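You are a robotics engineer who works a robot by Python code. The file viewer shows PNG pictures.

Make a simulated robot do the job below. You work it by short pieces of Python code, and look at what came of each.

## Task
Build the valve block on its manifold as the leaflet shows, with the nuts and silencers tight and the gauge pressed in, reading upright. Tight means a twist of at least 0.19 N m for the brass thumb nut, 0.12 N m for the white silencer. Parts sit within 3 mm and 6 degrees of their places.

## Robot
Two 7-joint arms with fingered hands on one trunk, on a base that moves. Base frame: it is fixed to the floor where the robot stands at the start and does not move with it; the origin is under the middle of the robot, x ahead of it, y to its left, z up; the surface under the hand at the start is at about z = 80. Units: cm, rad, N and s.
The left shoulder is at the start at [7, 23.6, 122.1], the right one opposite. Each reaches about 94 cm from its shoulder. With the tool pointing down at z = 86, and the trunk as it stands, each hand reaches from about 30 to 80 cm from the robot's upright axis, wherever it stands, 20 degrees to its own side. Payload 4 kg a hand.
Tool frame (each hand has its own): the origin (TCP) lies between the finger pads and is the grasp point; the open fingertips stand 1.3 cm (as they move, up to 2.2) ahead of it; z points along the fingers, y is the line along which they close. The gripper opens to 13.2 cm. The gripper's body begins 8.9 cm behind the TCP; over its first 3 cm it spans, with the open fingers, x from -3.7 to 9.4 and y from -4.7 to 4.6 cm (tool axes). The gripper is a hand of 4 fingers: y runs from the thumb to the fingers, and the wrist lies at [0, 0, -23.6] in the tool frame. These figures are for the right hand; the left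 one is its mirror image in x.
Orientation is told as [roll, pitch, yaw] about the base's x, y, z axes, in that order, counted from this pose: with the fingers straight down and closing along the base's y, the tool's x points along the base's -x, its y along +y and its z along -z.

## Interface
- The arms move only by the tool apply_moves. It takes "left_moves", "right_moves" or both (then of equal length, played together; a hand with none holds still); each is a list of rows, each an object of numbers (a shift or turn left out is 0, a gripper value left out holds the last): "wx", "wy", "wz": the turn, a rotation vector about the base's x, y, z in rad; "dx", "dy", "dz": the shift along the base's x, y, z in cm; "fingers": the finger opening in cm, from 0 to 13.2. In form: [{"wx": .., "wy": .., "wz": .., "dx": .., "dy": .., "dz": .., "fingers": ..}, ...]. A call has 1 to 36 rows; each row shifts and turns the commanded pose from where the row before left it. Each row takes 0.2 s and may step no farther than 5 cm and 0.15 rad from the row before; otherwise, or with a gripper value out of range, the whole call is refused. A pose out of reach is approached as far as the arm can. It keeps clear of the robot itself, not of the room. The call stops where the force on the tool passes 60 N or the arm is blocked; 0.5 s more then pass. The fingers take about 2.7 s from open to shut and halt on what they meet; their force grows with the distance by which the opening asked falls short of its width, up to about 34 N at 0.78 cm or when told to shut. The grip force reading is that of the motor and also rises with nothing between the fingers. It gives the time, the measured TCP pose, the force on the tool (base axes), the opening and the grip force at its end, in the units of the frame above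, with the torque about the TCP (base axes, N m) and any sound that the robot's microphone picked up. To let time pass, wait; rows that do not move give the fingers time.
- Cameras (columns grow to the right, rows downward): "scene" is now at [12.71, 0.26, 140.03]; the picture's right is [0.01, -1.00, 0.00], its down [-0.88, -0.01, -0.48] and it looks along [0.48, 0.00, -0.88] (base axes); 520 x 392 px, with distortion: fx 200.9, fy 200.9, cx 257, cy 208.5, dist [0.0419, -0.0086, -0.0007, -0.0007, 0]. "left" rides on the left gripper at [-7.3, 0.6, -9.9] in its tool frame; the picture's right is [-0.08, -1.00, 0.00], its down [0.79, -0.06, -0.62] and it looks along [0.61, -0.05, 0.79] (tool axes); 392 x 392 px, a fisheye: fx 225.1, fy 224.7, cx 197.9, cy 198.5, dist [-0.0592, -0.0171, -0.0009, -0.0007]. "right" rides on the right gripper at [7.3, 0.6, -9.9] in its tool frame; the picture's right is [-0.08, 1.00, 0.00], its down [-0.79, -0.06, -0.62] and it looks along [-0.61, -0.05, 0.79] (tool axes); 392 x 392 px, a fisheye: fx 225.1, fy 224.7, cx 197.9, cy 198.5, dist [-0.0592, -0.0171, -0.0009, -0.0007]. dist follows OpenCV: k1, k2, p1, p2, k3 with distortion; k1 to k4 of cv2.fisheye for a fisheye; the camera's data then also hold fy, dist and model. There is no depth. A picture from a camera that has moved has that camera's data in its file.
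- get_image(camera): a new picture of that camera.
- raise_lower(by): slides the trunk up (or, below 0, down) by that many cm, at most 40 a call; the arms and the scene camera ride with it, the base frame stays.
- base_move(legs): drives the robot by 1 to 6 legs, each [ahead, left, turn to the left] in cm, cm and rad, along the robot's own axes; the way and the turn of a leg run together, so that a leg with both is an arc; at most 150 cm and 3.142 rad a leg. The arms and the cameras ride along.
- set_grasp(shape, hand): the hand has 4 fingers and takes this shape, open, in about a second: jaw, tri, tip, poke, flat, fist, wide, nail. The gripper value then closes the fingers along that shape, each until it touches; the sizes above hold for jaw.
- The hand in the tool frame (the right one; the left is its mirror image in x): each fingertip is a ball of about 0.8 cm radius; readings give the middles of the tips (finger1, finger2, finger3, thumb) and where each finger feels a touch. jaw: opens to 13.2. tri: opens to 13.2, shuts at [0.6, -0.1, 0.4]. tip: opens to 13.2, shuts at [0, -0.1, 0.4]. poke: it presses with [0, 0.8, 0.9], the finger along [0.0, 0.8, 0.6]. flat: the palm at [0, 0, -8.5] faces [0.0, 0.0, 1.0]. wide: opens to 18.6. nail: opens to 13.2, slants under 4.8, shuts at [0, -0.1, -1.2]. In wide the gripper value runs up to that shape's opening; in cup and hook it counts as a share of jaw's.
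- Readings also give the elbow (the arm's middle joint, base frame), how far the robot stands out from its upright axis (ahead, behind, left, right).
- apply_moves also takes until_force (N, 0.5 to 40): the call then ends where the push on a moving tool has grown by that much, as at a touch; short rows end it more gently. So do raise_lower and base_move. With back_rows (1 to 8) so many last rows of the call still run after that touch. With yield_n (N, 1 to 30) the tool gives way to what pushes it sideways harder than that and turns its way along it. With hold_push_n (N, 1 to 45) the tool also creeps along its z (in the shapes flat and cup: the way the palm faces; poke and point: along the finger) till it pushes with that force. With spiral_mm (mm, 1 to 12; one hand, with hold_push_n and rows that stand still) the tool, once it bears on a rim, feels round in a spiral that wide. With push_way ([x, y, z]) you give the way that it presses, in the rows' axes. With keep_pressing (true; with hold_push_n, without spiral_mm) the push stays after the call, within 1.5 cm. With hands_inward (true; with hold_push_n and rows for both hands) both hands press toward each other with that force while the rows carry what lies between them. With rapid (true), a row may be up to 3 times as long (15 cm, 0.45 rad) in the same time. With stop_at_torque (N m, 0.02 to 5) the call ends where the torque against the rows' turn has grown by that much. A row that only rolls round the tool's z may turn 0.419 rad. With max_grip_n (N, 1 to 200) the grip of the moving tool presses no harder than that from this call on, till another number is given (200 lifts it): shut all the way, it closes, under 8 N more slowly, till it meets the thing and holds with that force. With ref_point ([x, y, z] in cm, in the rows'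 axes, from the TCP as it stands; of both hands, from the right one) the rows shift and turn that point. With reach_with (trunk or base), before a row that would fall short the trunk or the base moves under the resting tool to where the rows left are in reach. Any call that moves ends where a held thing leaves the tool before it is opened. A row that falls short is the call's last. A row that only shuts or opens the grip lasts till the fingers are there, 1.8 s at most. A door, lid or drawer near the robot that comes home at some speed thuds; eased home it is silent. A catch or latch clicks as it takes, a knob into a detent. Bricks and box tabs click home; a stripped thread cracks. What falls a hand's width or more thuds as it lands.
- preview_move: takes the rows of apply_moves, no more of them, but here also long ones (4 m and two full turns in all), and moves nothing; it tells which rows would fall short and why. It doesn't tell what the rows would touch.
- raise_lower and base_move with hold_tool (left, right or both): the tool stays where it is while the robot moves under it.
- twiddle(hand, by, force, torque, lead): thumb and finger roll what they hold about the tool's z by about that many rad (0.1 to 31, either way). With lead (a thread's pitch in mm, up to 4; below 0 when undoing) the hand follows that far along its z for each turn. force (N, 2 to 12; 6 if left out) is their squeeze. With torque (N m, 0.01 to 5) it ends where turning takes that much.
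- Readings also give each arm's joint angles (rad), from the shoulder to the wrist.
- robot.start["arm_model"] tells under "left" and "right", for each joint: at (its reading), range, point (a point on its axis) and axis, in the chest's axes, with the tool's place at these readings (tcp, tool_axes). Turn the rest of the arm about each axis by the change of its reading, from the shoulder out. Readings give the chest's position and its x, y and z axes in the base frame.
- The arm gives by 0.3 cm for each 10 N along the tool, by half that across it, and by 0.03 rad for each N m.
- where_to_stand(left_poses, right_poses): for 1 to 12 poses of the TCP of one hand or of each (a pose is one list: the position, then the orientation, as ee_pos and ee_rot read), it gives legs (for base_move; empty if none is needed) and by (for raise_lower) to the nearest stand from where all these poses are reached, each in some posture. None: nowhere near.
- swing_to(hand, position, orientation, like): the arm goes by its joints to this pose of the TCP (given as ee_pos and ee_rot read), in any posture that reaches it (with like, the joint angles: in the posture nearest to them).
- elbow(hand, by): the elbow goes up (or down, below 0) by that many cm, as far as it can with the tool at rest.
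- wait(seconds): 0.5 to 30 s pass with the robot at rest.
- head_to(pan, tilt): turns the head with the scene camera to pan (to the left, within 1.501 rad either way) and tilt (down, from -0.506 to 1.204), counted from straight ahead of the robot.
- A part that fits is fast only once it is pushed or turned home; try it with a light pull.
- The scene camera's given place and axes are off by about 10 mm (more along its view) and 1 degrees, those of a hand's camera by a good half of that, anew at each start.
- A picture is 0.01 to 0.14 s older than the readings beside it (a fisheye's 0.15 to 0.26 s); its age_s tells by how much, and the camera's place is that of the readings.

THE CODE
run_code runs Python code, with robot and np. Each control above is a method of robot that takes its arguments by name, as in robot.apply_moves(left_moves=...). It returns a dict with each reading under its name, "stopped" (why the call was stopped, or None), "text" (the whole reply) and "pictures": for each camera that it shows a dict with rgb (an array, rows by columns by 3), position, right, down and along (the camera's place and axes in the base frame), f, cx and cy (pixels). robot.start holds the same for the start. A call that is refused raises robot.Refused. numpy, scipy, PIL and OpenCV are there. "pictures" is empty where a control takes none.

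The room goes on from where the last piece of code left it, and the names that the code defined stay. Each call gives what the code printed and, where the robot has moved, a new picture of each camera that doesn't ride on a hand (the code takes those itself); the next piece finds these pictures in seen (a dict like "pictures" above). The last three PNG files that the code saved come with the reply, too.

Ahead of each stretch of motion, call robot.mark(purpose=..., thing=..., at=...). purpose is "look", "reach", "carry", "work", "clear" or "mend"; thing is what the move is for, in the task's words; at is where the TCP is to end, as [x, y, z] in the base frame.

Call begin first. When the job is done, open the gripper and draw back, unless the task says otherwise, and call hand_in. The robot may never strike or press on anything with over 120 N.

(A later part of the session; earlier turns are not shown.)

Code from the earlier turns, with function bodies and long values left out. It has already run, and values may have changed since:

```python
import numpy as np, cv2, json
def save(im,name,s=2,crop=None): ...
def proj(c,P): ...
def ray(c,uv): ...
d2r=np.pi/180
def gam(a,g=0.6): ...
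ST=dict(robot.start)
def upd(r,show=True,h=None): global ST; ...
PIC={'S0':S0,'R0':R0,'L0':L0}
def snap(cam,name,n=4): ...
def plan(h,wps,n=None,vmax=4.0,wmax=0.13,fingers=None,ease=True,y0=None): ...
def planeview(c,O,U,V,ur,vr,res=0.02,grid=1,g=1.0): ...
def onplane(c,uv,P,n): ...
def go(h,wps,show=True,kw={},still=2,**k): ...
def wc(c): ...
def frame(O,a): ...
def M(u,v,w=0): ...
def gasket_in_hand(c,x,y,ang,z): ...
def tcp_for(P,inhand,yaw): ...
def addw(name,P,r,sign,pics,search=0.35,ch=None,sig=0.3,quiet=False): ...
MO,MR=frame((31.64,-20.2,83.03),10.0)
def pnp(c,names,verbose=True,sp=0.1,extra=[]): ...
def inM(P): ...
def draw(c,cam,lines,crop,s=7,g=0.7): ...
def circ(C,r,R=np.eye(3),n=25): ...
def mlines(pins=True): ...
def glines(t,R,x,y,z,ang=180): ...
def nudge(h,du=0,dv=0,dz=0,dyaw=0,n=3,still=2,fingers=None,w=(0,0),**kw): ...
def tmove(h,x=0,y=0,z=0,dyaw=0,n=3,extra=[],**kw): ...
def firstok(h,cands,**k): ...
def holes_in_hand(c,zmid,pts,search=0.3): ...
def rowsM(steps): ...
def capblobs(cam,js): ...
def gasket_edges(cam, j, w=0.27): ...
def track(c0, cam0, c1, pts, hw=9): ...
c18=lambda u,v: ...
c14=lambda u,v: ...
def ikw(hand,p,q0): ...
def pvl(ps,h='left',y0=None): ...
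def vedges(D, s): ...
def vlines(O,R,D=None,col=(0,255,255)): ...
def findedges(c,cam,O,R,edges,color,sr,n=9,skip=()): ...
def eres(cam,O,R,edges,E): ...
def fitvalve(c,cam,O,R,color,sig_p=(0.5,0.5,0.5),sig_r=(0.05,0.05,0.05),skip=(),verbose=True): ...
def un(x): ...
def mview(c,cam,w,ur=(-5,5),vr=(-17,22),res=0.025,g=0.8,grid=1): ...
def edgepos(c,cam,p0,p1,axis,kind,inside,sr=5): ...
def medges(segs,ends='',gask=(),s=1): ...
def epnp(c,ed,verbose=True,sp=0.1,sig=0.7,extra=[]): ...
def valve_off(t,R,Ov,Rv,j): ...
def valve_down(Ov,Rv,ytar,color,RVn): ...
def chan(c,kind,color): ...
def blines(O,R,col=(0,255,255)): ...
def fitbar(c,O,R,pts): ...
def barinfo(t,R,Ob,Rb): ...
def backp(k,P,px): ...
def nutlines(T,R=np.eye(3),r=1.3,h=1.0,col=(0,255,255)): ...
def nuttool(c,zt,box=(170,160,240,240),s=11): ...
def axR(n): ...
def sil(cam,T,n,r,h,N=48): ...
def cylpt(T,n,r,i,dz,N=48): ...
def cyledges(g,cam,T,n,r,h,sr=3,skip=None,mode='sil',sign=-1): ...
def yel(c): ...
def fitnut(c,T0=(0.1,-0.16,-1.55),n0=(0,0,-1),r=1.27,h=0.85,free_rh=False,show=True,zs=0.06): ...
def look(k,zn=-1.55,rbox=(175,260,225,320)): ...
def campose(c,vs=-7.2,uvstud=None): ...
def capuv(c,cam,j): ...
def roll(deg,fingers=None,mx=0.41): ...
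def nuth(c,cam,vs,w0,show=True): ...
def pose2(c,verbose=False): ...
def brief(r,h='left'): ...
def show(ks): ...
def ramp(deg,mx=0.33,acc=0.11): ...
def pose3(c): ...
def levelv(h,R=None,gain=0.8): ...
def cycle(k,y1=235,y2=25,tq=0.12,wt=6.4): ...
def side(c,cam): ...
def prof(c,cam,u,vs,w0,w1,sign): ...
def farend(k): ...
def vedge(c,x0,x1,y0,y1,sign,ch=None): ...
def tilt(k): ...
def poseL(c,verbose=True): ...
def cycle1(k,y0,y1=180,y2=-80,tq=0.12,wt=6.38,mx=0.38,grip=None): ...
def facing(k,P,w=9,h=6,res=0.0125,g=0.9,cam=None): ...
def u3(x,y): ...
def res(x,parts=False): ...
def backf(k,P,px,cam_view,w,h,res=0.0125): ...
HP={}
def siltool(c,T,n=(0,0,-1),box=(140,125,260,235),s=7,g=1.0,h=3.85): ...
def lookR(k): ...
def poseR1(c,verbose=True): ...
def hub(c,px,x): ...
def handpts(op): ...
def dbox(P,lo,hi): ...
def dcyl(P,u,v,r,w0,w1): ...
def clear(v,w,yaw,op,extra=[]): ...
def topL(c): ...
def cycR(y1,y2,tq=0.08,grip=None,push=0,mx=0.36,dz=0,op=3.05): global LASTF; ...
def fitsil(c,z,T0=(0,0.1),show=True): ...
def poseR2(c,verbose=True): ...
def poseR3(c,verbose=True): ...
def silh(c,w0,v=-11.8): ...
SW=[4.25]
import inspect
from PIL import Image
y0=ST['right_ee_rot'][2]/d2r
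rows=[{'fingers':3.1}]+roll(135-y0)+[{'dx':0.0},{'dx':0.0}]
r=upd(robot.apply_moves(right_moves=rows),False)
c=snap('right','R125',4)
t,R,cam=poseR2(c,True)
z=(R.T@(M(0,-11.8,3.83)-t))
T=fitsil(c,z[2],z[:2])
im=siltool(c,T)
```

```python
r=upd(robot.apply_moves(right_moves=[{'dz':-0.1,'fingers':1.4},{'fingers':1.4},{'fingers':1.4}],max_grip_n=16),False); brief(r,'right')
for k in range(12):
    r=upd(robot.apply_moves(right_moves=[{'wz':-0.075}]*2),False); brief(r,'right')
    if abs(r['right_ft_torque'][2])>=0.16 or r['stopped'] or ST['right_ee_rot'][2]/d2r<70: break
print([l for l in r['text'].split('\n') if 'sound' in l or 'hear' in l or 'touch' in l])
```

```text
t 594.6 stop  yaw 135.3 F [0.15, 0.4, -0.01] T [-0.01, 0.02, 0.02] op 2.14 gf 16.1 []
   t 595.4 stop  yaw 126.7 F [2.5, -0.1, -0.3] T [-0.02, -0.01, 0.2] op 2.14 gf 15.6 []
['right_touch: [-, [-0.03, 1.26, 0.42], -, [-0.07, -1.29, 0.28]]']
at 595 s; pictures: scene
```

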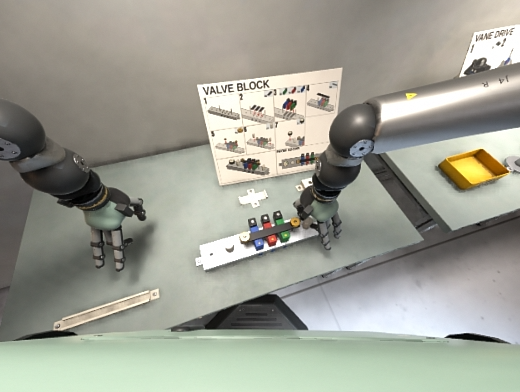

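```python
r=upd(robot.wait(seconds=0.5),False); brief(r,'right')
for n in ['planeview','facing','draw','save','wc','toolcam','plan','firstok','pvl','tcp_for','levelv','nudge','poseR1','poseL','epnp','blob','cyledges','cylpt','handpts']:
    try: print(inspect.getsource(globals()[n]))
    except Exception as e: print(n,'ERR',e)
print([k for k in PIC if k.startswith('R1')])
print(HP)
```

```text
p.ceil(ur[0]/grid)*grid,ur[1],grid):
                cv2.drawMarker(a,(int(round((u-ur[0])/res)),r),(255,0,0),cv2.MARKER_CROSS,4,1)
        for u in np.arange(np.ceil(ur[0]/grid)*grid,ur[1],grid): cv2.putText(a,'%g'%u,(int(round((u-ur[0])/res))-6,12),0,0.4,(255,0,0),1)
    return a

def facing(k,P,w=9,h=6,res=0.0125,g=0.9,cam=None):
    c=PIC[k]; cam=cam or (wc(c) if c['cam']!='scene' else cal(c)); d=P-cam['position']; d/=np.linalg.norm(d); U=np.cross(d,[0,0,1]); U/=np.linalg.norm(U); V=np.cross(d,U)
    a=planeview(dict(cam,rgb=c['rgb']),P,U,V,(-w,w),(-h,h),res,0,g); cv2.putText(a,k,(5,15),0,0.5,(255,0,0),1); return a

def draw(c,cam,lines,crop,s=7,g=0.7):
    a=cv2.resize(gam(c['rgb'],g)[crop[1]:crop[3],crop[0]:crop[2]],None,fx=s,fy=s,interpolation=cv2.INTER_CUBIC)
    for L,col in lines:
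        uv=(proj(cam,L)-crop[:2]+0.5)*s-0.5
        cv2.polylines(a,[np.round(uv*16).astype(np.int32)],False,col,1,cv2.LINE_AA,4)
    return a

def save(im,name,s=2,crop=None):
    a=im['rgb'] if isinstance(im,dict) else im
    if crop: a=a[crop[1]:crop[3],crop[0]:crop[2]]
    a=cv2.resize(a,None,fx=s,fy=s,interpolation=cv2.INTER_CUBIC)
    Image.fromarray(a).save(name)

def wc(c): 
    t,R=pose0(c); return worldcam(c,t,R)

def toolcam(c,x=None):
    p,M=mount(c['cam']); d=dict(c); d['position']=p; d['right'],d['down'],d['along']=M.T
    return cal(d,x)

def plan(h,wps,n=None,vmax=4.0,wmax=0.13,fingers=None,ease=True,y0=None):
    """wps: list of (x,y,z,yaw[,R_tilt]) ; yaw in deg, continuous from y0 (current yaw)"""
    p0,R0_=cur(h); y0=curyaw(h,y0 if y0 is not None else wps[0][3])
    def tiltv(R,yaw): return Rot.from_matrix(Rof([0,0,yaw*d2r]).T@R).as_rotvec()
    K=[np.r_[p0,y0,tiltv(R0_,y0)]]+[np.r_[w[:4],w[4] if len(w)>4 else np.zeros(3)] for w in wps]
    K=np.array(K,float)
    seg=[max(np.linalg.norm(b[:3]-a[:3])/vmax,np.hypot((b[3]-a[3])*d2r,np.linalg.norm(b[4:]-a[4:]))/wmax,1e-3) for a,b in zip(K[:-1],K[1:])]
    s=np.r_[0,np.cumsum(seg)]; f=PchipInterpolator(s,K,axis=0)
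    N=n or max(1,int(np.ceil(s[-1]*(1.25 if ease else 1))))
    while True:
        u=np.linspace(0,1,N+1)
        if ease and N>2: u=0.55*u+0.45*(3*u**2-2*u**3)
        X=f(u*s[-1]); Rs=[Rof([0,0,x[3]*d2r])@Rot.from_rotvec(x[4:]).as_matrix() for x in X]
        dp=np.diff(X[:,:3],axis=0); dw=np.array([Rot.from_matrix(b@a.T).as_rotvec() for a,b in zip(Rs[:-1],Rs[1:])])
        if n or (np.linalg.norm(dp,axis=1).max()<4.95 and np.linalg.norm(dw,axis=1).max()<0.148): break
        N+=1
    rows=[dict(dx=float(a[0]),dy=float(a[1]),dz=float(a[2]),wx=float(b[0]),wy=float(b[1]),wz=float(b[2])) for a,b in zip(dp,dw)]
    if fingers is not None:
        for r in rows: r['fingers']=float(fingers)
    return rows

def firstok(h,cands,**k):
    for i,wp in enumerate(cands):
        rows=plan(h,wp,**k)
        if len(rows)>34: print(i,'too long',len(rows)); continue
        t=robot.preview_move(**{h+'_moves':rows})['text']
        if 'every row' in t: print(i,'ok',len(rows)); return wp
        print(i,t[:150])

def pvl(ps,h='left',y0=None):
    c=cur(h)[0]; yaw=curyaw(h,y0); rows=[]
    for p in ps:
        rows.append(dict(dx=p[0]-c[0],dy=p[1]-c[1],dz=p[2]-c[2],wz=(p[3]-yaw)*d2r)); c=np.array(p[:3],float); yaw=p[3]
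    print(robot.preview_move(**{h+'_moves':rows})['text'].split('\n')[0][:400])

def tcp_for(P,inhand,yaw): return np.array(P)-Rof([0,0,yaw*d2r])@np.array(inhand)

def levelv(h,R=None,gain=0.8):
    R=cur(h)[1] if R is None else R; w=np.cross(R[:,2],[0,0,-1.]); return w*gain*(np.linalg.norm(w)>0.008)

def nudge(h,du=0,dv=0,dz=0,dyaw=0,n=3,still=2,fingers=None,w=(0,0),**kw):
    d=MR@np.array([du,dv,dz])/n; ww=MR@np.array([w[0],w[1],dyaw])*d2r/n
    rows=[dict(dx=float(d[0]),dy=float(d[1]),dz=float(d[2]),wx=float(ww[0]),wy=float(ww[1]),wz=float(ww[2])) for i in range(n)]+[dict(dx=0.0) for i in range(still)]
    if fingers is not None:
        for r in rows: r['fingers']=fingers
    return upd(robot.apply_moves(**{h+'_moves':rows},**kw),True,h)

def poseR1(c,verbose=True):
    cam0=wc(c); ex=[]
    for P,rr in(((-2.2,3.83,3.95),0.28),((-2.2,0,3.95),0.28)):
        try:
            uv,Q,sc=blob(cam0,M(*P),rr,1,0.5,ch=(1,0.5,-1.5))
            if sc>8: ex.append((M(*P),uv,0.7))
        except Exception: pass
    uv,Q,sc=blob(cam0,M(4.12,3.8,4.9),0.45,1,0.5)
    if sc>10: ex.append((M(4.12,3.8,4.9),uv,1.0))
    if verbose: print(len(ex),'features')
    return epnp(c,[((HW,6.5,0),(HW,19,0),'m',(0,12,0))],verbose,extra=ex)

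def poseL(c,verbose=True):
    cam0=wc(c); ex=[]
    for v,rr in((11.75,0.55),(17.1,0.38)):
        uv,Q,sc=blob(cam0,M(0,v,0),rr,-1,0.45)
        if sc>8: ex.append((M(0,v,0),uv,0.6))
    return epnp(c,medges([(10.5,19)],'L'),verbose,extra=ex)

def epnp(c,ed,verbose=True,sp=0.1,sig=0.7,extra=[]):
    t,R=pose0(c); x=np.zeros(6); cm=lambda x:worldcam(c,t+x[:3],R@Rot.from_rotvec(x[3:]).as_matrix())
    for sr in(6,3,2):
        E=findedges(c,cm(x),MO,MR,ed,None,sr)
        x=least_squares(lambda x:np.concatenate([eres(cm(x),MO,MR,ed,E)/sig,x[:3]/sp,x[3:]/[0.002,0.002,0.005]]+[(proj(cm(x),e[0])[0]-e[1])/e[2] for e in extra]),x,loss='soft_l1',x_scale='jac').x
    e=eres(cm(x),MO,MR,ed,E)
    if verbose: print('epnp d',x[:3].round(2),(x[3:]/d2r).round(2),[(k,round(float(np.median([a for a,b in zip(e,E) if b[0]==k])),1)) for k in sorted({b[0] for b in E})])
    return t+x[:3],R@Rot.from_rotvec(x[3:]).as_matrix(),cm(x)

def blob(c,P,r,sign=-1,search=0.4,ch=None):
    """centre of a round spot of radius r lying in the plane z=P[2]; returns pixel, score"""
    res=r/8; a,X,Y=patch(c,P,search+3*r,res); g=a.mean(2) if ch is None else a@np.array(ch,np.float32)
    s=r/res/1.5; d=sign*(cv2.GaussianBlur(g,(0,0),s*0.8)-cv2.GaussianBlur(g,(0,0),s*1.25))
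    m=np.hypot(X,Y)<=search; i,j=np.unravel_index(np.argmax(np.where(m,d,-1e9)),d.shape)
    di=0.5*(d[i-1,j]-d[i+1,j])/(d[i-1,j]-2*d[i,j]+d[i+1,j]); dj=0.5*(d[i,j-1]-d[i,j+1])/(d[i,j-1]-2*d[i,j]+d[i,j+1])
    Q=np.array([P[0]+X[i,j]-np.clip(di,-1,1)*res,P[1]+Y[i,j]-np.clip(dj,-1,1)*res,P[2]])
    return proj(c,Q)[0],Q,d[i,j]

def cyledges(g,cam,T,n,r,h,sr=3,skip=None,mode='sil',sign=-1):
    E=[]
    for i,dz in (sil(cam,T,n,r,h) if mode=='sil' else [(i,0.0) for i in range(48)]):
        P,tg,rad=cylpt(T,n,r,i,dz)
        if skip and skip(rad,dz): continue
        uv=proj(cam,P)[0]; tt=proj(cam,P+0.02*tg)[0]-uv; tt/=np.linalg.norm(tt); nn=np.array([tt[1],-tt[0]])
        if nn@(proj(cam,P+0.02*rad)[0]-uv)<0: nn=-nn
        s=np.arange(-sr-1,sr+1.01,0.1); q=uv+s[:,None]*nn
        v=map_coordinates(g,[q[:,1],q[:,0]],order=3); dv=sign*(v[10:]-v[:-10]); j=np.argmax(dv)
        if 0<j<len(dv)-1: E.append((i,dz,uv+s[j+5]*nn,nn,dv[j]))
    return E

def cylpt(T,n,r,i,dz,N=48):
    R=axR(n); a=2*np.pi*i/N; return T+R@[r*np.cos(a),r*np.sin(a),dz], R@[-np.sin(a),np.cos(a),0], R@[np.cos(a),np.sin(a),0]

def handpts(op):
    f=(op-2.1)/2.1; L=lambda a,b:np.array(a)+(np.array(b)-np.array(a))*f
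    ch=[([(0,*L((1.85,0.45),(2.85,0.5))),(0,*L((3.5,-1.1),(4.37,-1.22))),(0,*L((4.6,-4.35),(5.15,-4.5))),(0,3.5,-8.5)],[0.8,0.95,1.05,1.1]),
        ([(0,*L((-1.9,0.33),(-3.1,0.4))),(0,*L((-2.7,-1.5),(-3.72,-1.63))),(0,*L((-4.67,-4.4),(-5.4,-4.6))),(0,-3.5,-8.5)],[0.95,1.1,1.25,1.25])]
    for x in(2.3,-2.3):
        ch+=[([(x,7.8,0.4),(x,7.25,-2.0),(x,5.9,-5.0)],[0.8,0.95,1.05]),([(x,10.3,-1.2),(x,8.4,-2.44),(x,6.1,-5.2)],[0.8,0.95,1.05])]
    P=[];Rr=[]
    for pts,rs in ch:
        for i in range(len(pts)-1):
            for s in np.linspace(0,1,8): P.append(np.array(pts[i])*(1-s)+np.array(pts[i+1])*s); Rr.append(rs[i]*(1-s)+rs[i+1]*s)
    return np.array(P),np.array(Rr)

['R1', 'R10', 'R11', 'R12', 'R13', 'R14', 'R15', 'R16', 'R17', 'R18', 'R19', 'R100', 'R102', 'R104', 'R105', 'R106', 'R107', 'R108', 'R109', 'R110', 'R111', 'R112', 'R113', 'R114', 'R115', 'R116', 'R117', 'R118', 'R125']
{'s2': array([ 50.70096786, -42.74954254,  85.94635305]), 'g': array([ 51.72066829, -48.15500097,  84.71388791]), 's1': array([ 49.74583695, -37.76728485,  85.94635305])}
at 596 s; pictures: scene
```

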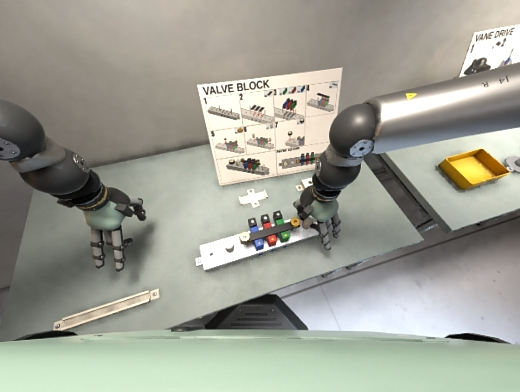

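```python
brief(r,'right')
ims=[]
for k in ['R104','R113']:
    ims.append(cv2.resize(gam(PIC[k]['rgb'],0.9),None,fx=2.2,fy=2.2,interpolation=cv2.INTER_CUBIC))
save(np.hstack(ims),'a.png',1)
ims=[]
for k in ['R104','R113','R105','R114']:
    cc=PIC[k]; cam=dict(wc(cc),rgb=cc['rgb'])
    a=planeview(cam,HP['g'],-MR[:,1],-MR[:,0],(-3.5,3.5),(-3.5,3.5),0.0125,0,1.0); cv2.putText(a,k,(5,15),0,0.5,(255,0,0),1); ims.append(a)
save(np.vstack([np.hstack(ims[:2]),np.hstack(ims[2:])]),'b.png',1)
```

```text
t 595.9 stop  yaw 126.8 F [2.93, -0.32, 0.07] T [0.02, 0.0, 0.24] op 2.14 gf 16.2 []
at 596 s; pictures: a.png, b.png
```

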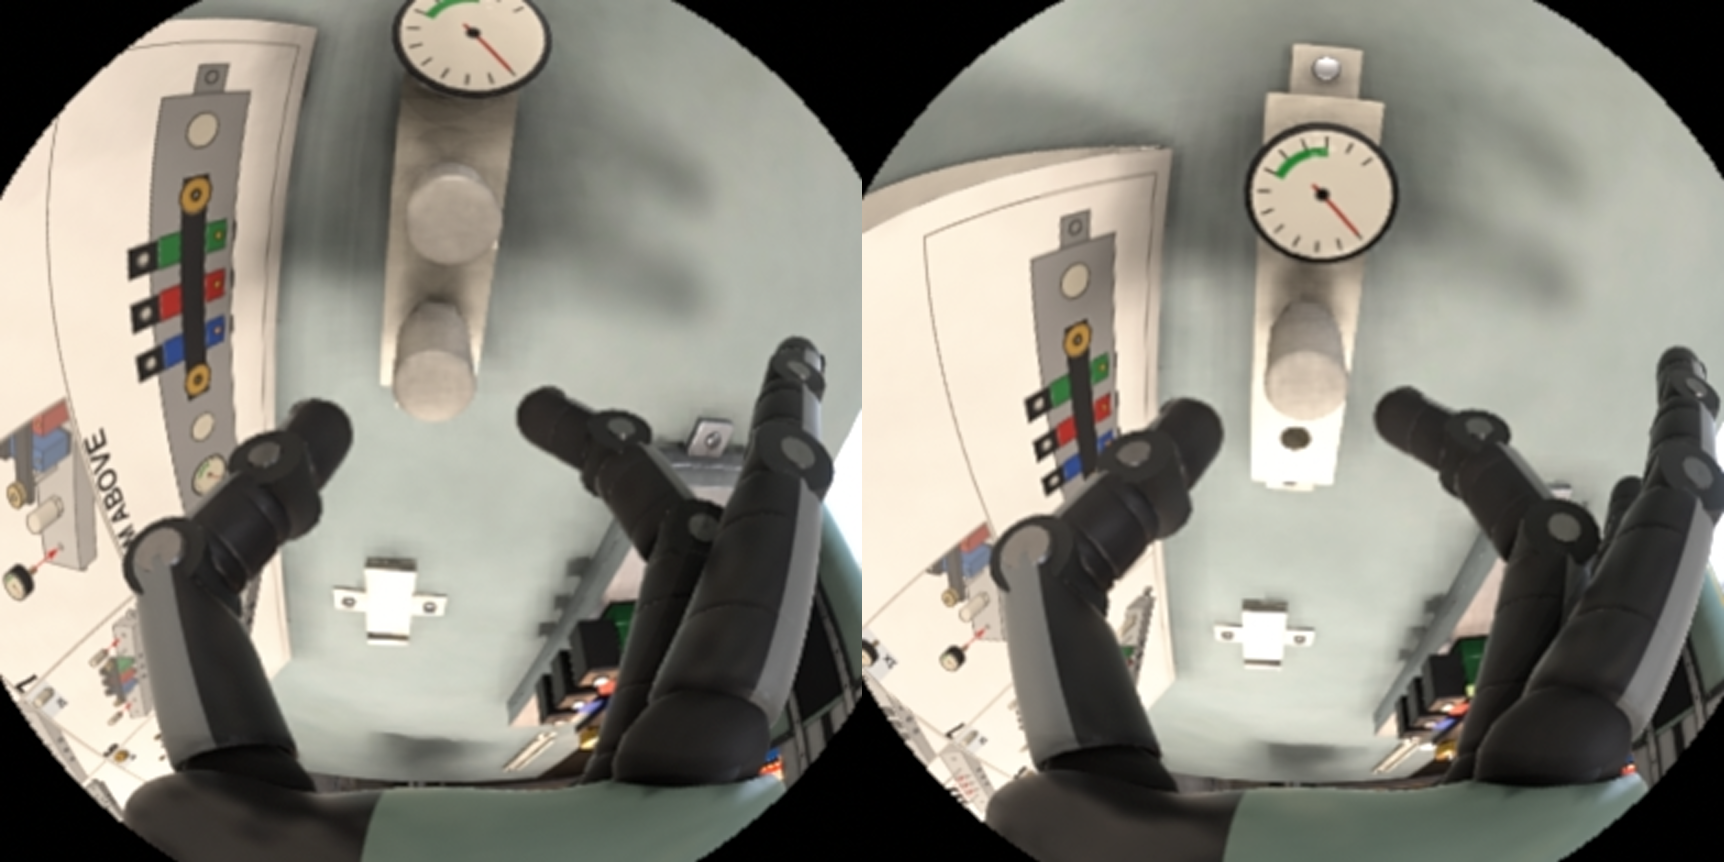

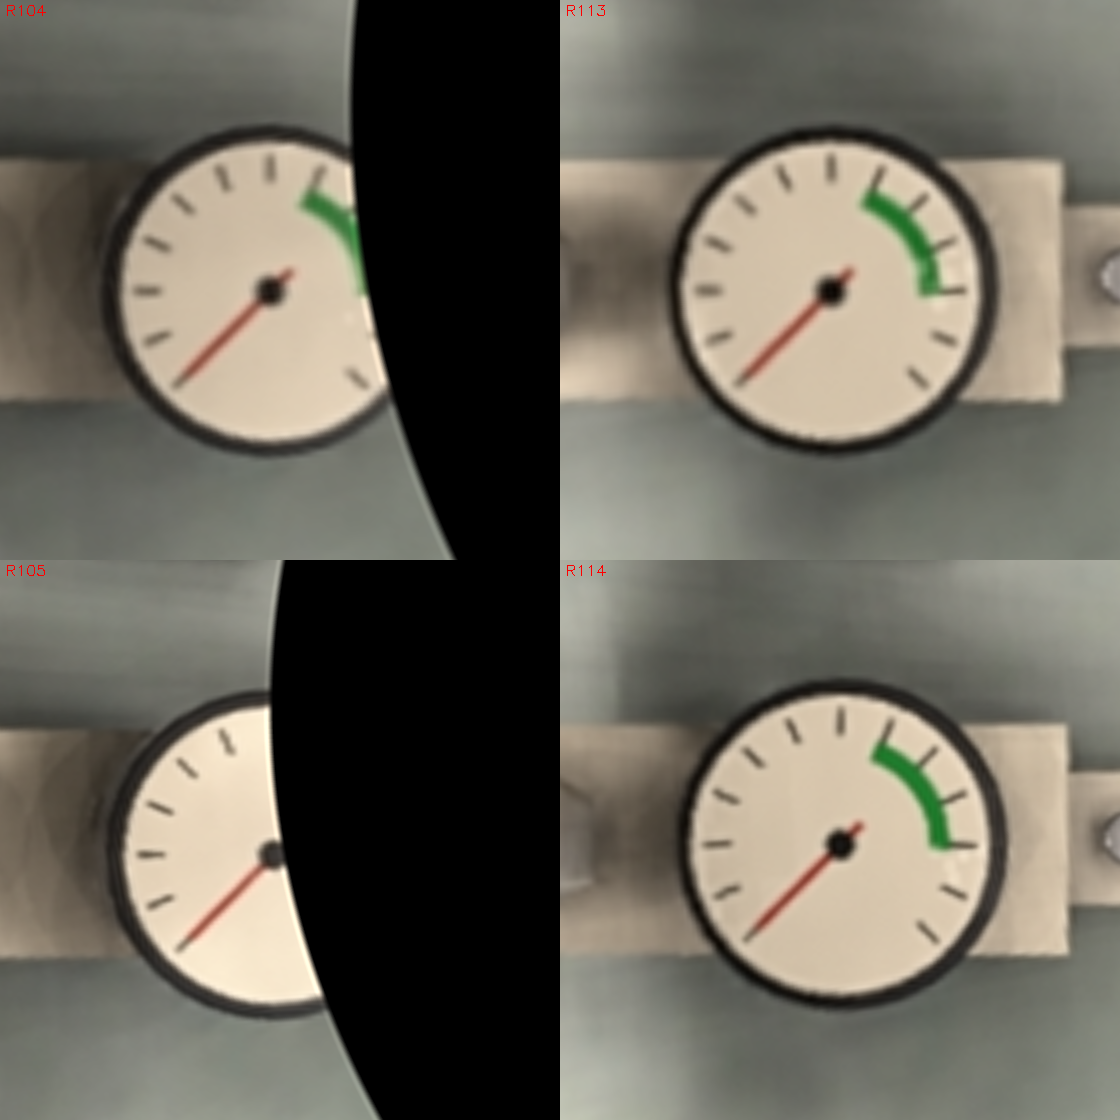

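```python
def virt(c,uv,fov=14,n=520,up=None,g=1.0):
    cam=wc(c); d=np.array(ray(cam,np.array(uv,float))).reshape(-1)[-3:]; d/=np.linalg.norm(d)
    U=-MR[:,1]-d*(d@-MR[:,1]); U/=np.linalg.norm(U); V=np.cross(d,U); h=np.tan(fov*d2r)*10
    return planeview(dict(cam,rgb=c['rgb']),cam['position']+10*d,U,V,(-h,h),(-h,h),2*h/n,0,g)[:n,:n]
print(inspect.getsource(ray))
ims=[virt(PIC['R104'],(95,214),12),virt(PIC['tmpR'],(29,255),12),virt(PIC['R104'],(92,140),30)]
save(np.hstack(ims),'a.png',1)
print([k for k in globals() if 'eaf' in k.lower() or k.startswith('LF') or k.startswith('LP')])
ims=[cv2.resize(gam(PIC[k]['rgb'],1.0),None,fx=1.5,fy=1.5,interpolation=cv2.INTER_CUBIC) for k in ['R102','R106','R107','R108','R115','R118']]
save(np.vstack([np.hstack(ims[:3]),np.hstack(ims[3:])]),'b.png',1)
```

```text
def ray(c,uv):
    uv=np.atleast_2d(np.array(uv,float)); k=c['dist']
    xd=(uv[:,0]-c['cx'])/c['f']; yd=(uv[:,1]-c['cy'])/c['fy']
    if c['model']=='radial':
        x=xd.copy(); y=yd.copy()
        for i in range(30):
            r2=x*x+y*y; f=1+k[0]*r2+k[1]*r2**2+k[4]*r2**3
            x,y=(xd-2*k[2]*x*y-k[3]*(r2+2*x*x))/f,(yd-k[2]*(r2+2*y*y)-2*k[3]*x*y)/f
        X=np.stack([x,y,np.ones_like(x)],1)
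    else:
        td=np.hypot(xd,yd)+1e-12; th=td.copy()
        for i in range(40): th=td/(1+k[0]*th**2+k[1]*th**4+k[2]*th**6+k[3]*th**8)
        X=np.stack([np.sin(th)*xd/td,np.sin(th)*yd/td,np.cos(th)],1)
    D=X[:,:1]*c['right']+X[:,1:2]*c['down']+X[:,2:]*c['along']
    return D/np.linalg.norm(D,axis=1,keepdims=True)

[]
at 596 s; pictures: a.png, b.png
```

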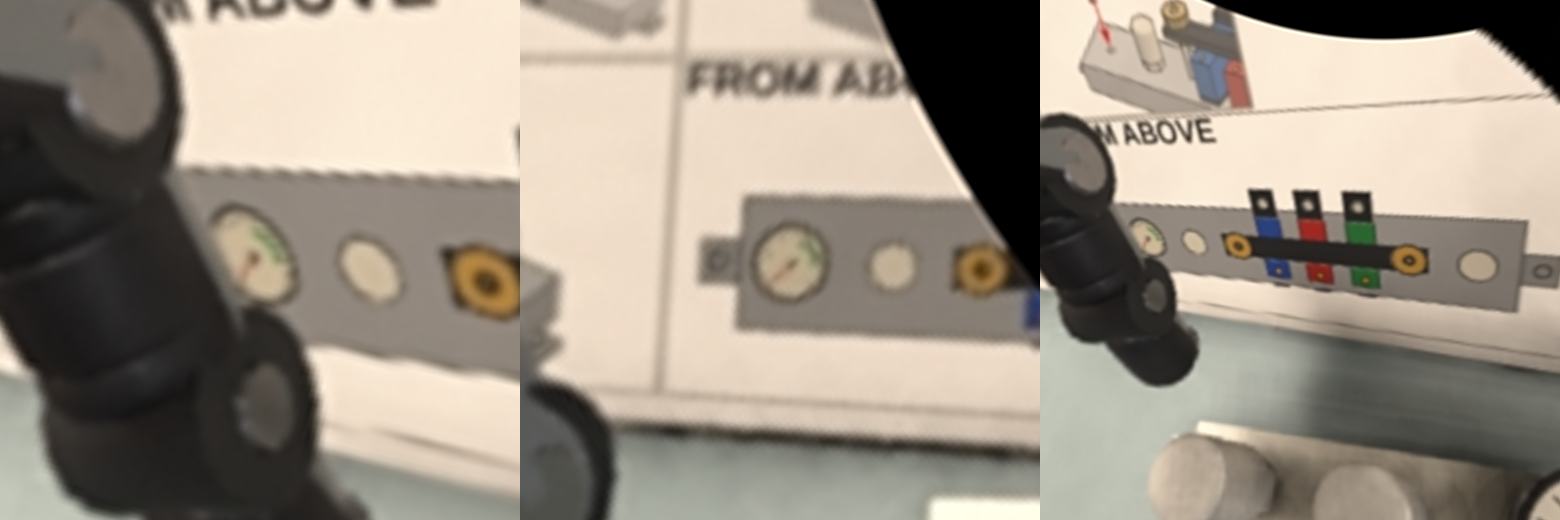

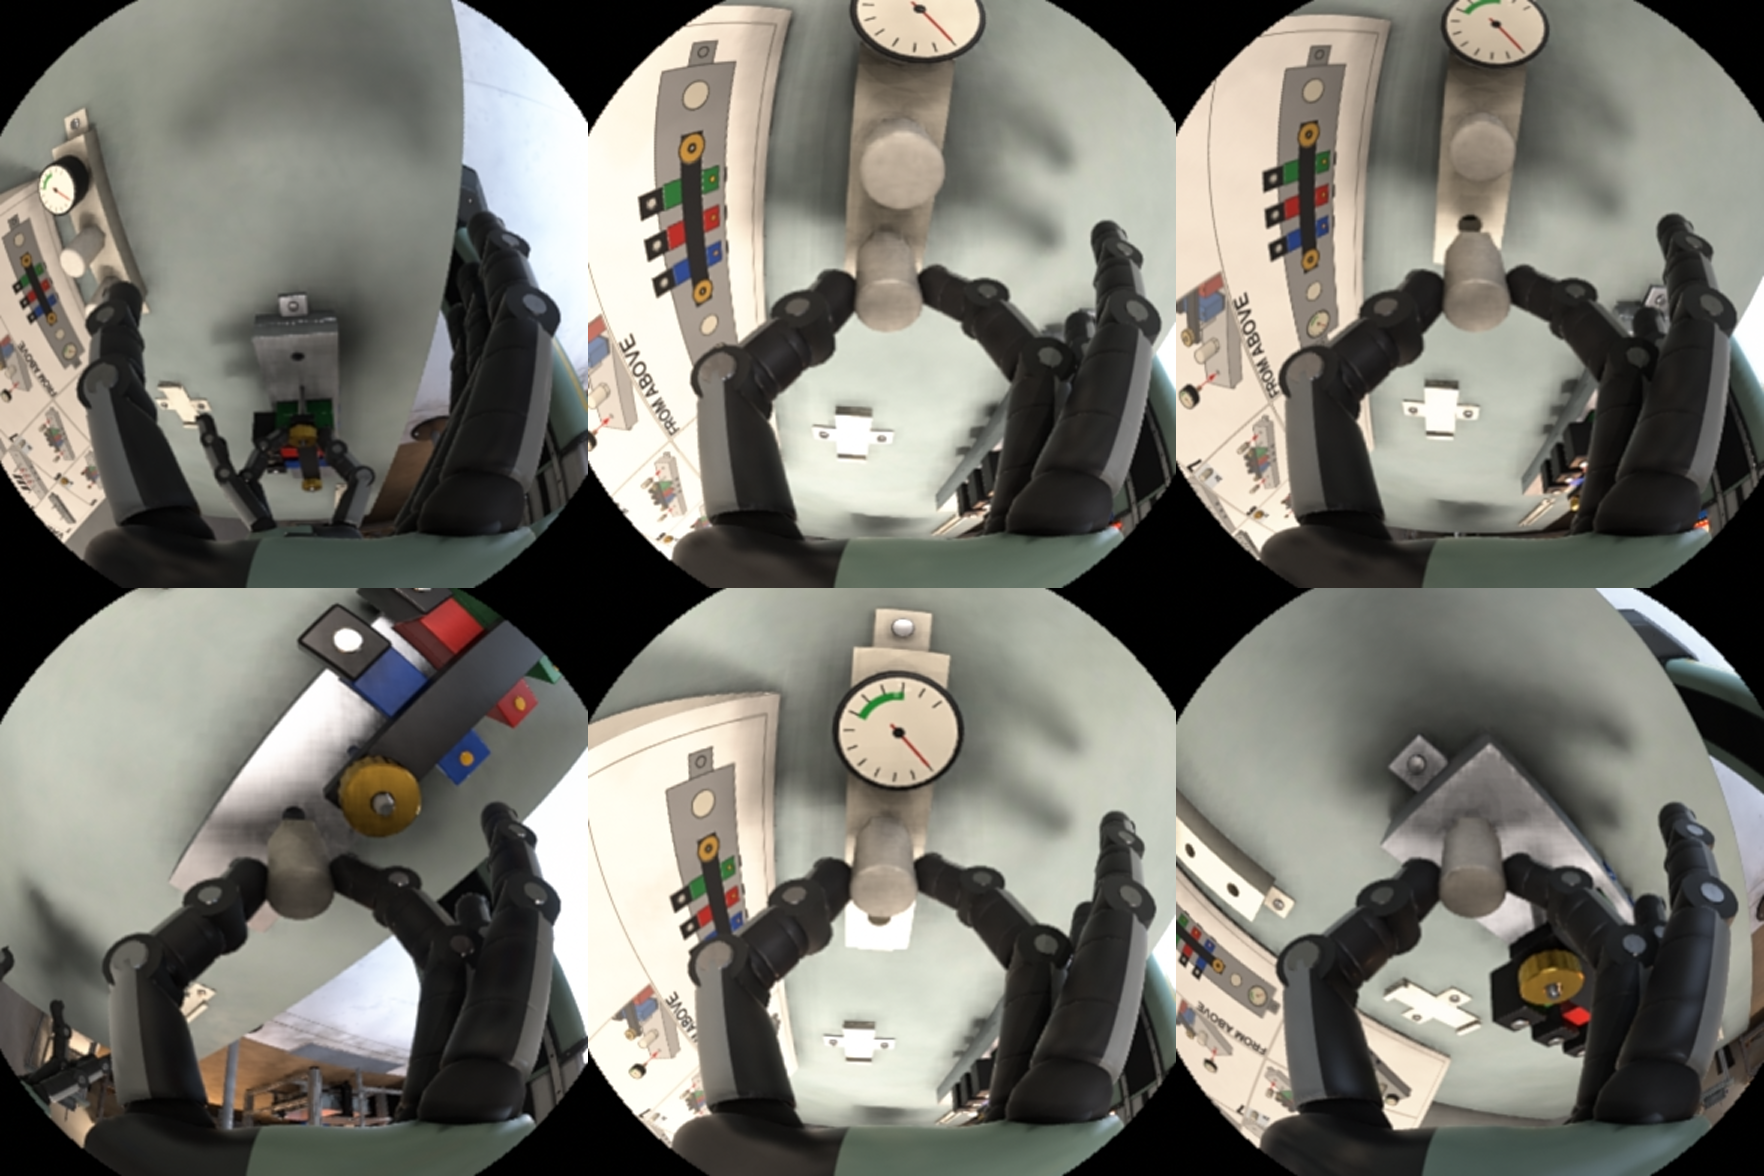

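```python
G=HP['g'].copy()
ims=[]
for k in ['R102','R100','R112','R125','R117','R116']:
    cc=PIC[k]; cam=wc(cc); uv=proj(cam,G)[0]; d=G-cam['position']
    print(k,uv.round(0),'dist',np.linalg.norm(d).round(1),'elev',(np.arcsin(-d[2]/np.linalg.norm(d))/d2r).round(0))
cand=[]
for k,cc in PIC.items():
    if cc.get('cam') in('left','right'):
        try: cam=wc(cc)
        except Exception: continue
        d=G-cam['position']; 
        if d@cam['along']/np.linalg.norm(d)<0.55: continue
        uv=proj(cam,G)[0]
        if 10<uv[0]<382 and 10<uv[1]<382: cand.append((k,round(float(np.linalg.norm(d))),round(float(np.arcsin(-d[2]/np.linalg.norm(d))/d2r))))
print(cand)
```

```text
R102 [ 37. 126.] dist 24.9 elev 46.0
R100 [ 36. 126.] dist 25.0 elev 46.0
R112 [201.  48.] dist 39.3 elev 17.0
R125 [162. -44.] dist 20.4 elev 34.0
R117 [208. -48.] dist 20.6 elev 35.0
R116 [208. -52.] dist 21.1 elev 38.0
[('R0', 62, 40), ('R1', 50, 52), ('R2', 25, 46), ('R3', 25, 46), ('R4', 25, 46), ('R5', 25, 46), ('R6', 25, 46), ('R7', 25, 46), ('L14', 97, 4), ('L15', 97, 4), ('L16', 97, 3), ('L17', 97, 4), ('R8', 25, 46), ('R9', 25, 46), ('L29', 40, 17), ('R10', 25, 46), ('L30', 39, 15), ('L31', 39, 15), ('L32', 39, 14), ('L33', 39, 13), ('L34', 42, 24), ('R11', 25, 46), ('L35', 83, 9), ('L36', 83, 6), ('L37', 83, 8), ('R12', 25, 46), ('R13', 25, 46), ('R14', 25, 46), ('L44', 43, 18), ('R15', 25, 46), ('L45', 43, 16), ('L46', 44, 23), ('R16', 25, 46), ('R17', 25, 46), ('R18', 25, 46), ('R19', 25, 46), ('R61', 25, 46), ('R62', 25, 46), ('R63', 25, 46), ('R64', 25, 46), ('L65', 100, 7), ('L66', 98, 3), ('L67', 99, 3), ('L68', 99, 3), ('L69', 99, 4), ('L70', 38, 24), ('R70', 25, 46), ('L71', 38, 23), ('R71', 25, 46), ('L72', 38, 22), ('R72', 25, 46), ('R73', 25, 46), ('R74', 25, 46), ('R75a', 25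, 46), ('R75', 25, 46), ('NR1', 25, 46), ('NR2', 25, 46), ('NR3', 25, 46), ('R76', 25, 46), ('R79', 25, 46), ('NR4', 25, 46), ('NR5', 25, 46), ('R81', 25, 46), ('L82', 38, 23), ('R82', 25, 46), ('R83', 25, 46), ('L88', 48, 21), ('R88', 25, 46), ('L89', 48, 20), ('R92', 25, 46), ('N15', 50, 17), ('R93', 25, 46), ('L94', 48, 18), ('R100', 25, 46), ('R102', 25, 46), ('L103', 73, 12), ('R104', 14, 77), ('R107', 14, 78), ('L107', 73, 12), ('L108', 73, 12), ('L109', 73, 12), ('L110', 73, 12), ('L111', 73, 12), ('tmpL', 73, 12), ('R113', 13, 81), ('L113', 73, 12), ('R114', 11, 79), ('R115', 11, 78)]
at 596 s; pictures: none, as the robot has not moved
```

```python
def sideview(ks,P,w=4,h=4,res=0.0143,g=0.7,lines=None):
    acc=[]
    for k in ks:
        c=PIC[k]; cam=wc(c); d=P-cam['position']; d/=np.linalg.norm(d); U=np.cross(d,[0,0,1]); U/=np.linalg.norm(U); V=np.cross(d,U)
        acc.append(planeview(dict(cam,rgb=c['rgb']),P,U,V,(-w,w),(-h,h),res,0,1.0).astype(np.float32))
    a=gam(np.mean(acc,0).astype(np.uint8),g).copy()
    if lines:
        for L,col in lines:
            D=L-cam['position']; Q=cam['position']+D*(((P-cam['position'])@d)/(D@d))[:,None]-P
            uv=np.c_[(Q@U+w)/res,(Q@V+h)/res]; cv2.polylines(a,[np.round(uv*16).astype(np.int32)],False,col,1,cv2.LINE_AA,4)
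    cv2.putText(a,ks[0],(5,15),0,0.5,(255,0,0),1); return a
def ring(C,r,R=np.eye(3),n=49): a=np.linspace(0,2*np.pi,n); return C+np.c_[r*np.cos(a),r*np.sin(a),0*a]@R.T
Ls=[(ring(G,2.05),(0,255,255)),(ring(G-[0,0,1.6],2.05),(255,255,0))]
P=G-[0,0,1.5]
ims=[sideview(['R2','R3','R4','R5','R6','R7'],P,lines=Ls),sideview(['R112'],P),sideview(['L29'],P),sideview(['L70'],P),sideview(['L82'],P),sideview(['L32'],P)]
save(np.vstack([np.hstack(ims[:3]),np.hstack(ims[3:])]),'a.png',1)
```

```text
at 596 s; pictures: a.png
```

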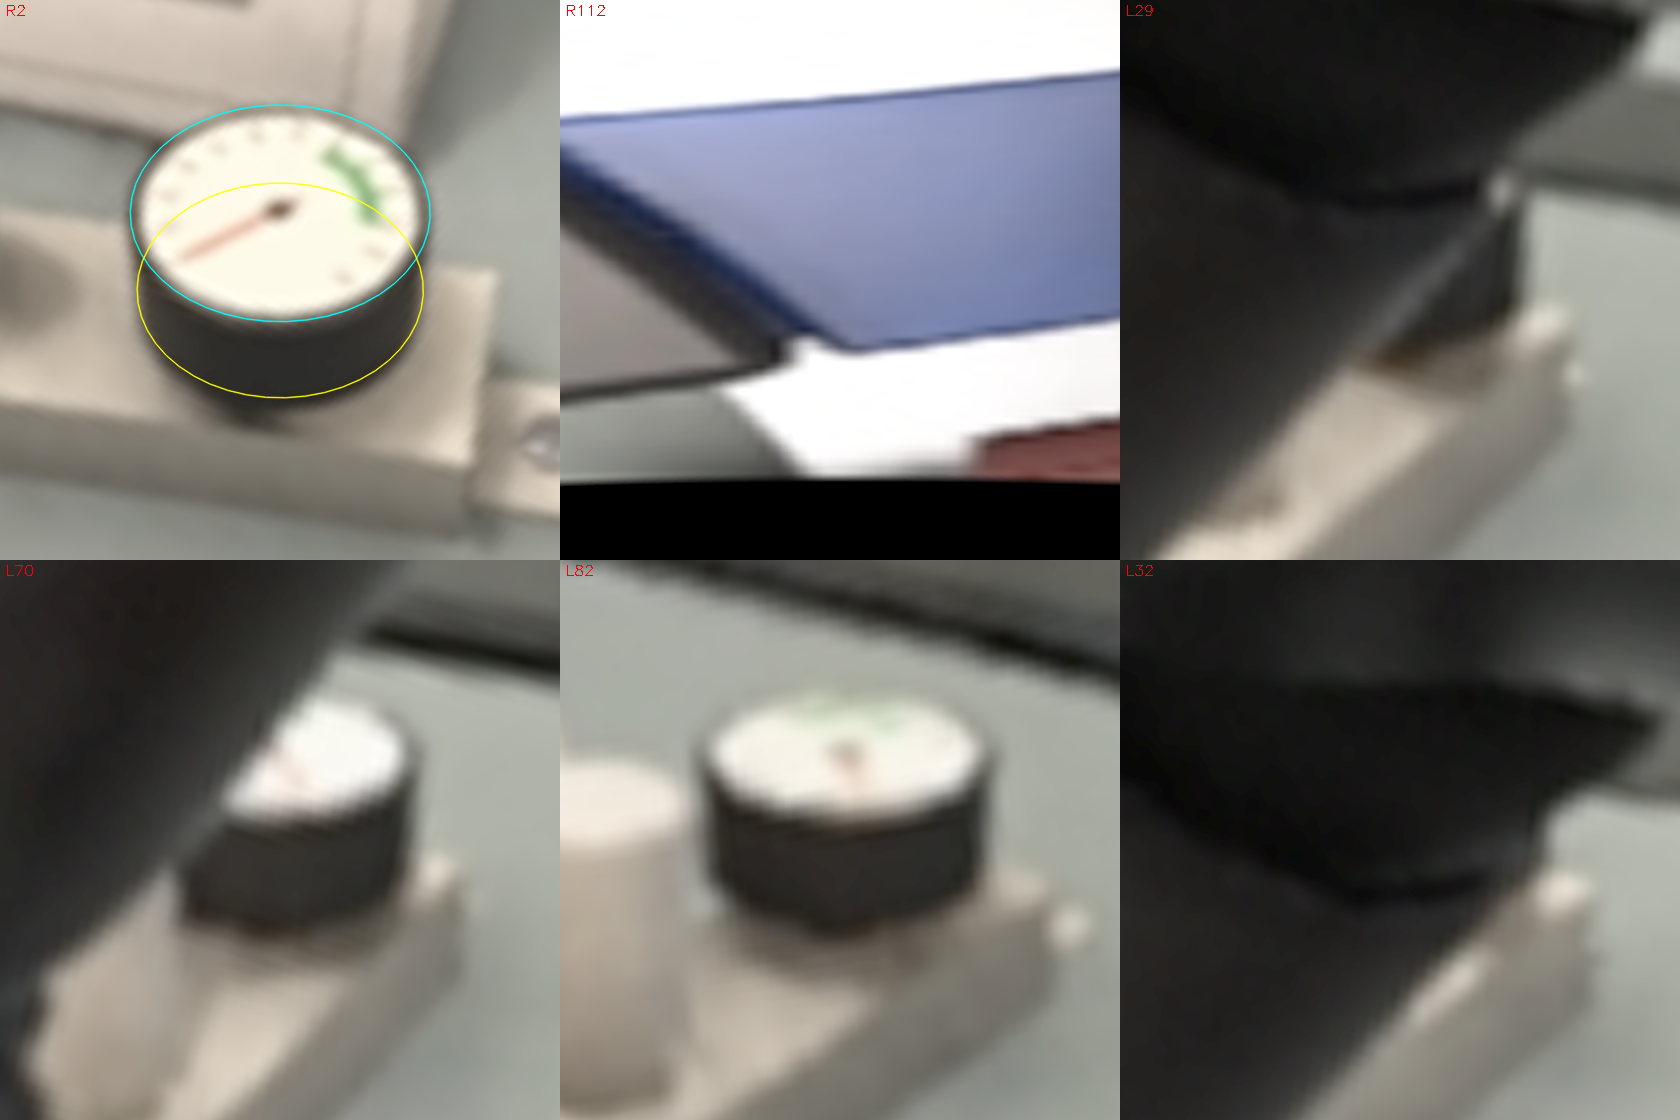

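```python
for yaw in(100,110,90):
    ps=[[*M(1,-13,7.5),120],[*M(14,-29.5,6),yaw],[*(G-[0,0,0.4]),yaw],[*(G+[0,0,4]),yaw],[*M(12,-13,8.6),yaw],[*M(8,4,9),yaw],[*M(1,16,7),yaw],[*M(0,17.07,2.2),yaw]]
    print(yaw,end=' '); pvl(ps,'right',127)
print(ST['right_joint angles'] if 'right_joint angles' in ST else None)
print([j['range'] for j in robot.start['arm_model']['right']['joints']] if 'joints' in robot.start['arm_model']['right'] else robot.start['arm_model']['right'])
```

```text
100 every row is in reach
110 every row is in reach
90 every row is in reach
[1.831, 0.588, -2.025, 2.231, -1.204, -0.012, -0.761]
{'at': [2.29144, 0.14416, -1.89403, 1.46747, -1.46032, 0.72536, 1.24634], 'range': [[-1.15192, 2.96706], [-0.40143, 2.56563], [-2.56563, 2.56563], [0.03491, 2.51327], [-1.46608, 1.46608], [-2.00713, 2.00713], [-3.00197, 3.00197]], 'point': [[6.64, -16.42, 0.02], [6.64, -23.75, 0.01], [14.37, -25.26, 6.83], [33.38, -25.83, 22.3], [46.45, -0.85, 22.2], [51.41, -2.49, 16.35], [51.44, -2.48, 10.85]], 'axis': [[0.0, -1.0, -0.0016], [0.662, 0.0012, -0.7495], [0.7417, -0.1447, 0.6549], [-0.5935, 0.3132, 0.7414], [0.7055, -0.2408, 0.6665], [0.3194, 0.9476, 0.0042], [0.0054, 0.0026, -1.0]], 'slides': [False, False, False, False, False, False, False], 'tcp': [51.54, -2.43, -7.28], 'tool_axes': [[-1.0, 0.0006, -0.0054], [0.0006, 1.0, 0.0026], [0.0054, 0.0026, -1.0]]}
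at 596 s; pictures: scene
```

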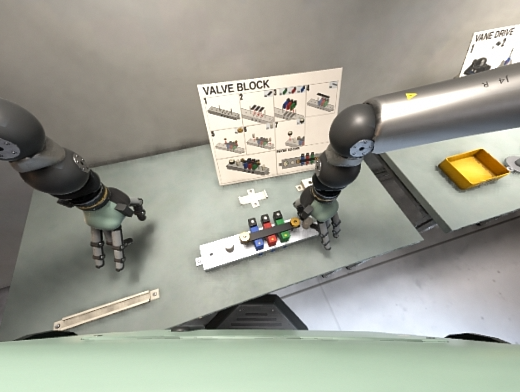

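```python
p1=M(4,-17.5,7.6)
robot.mark(purpose='clear',thing='white silencer',at=[float(x) for x in p1])
rows=[{'fingers':3.6}]+plan('right',[[*M(0,-11.85,5.9),126],[*p1,116]],fingers=6,y0=127)
rows[1]['fingers']=3.6; rows[2]['fingers']=4.0
r=upd(robot.apply_moves(right_moves=rows),True,'right')
p2=G+[0,0,2.4]
robot.mark(purpose='reach',thing='gauge',at=[float(x) for x in G-[0,0,0.4]])
r=upd(robot.set_grasp(shape='jaw',hand='right'),False)
r=go('right',[[*M(11.5,-27.5,6.8),104],[*p2,100]],fingers=6.2,y0=116,still=3,vmax=3.2)
c=snap('right','R126',4); print(ST['right_fingertips'])
save(draw(c,wc(c),[(ring(G,2.05),(0,255,255)),(ring(G-[0,0,1.8],2.05),(255,255,0))],(0,0,392,392),3,0.9),'a.png',1)
```

```text
t 598.4 stopped: None
  right [38.5, -36.7, 90.73] [ -0.17  -0.29 115.79] F [0.8, -0.8, 0.1] T [0.01, 0.0, 0.01] op 5.89 gf 0.1 q [ 1.93  0.7  -2.01  2.1  -1.25  0.13 -0.8 ]
  * right joints allow a turn about the tool's z of [3.84, -2.269]
t 601.7 stopped: None
  right [51.79, -48.26, 86.92] [ 6.0000e-02 -1.7000e-01  1.0015e+02] F [-0.5, -0.6, -0.5] T [-0.01, 0.0, 0.0] op 6.25 gf 0.1 q [ 1.82  0.64 -2.11  1.45 -1.2   0.24 -1.08]
  * left_mean force [0.19, 0.03, 0.15]
  * right_mean force [0.16, -0.31, -0.41]
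  * right joints allow a turn about the tool's z of [4.189, -2.094]
[[2.33, 3.92, 0.49], [0.0, 3.83, 0.46], [-2.32, 3.8, 0.57], [0.05, -4.09, 0.23]]
at 602 s; pictures: scene, a.png
```

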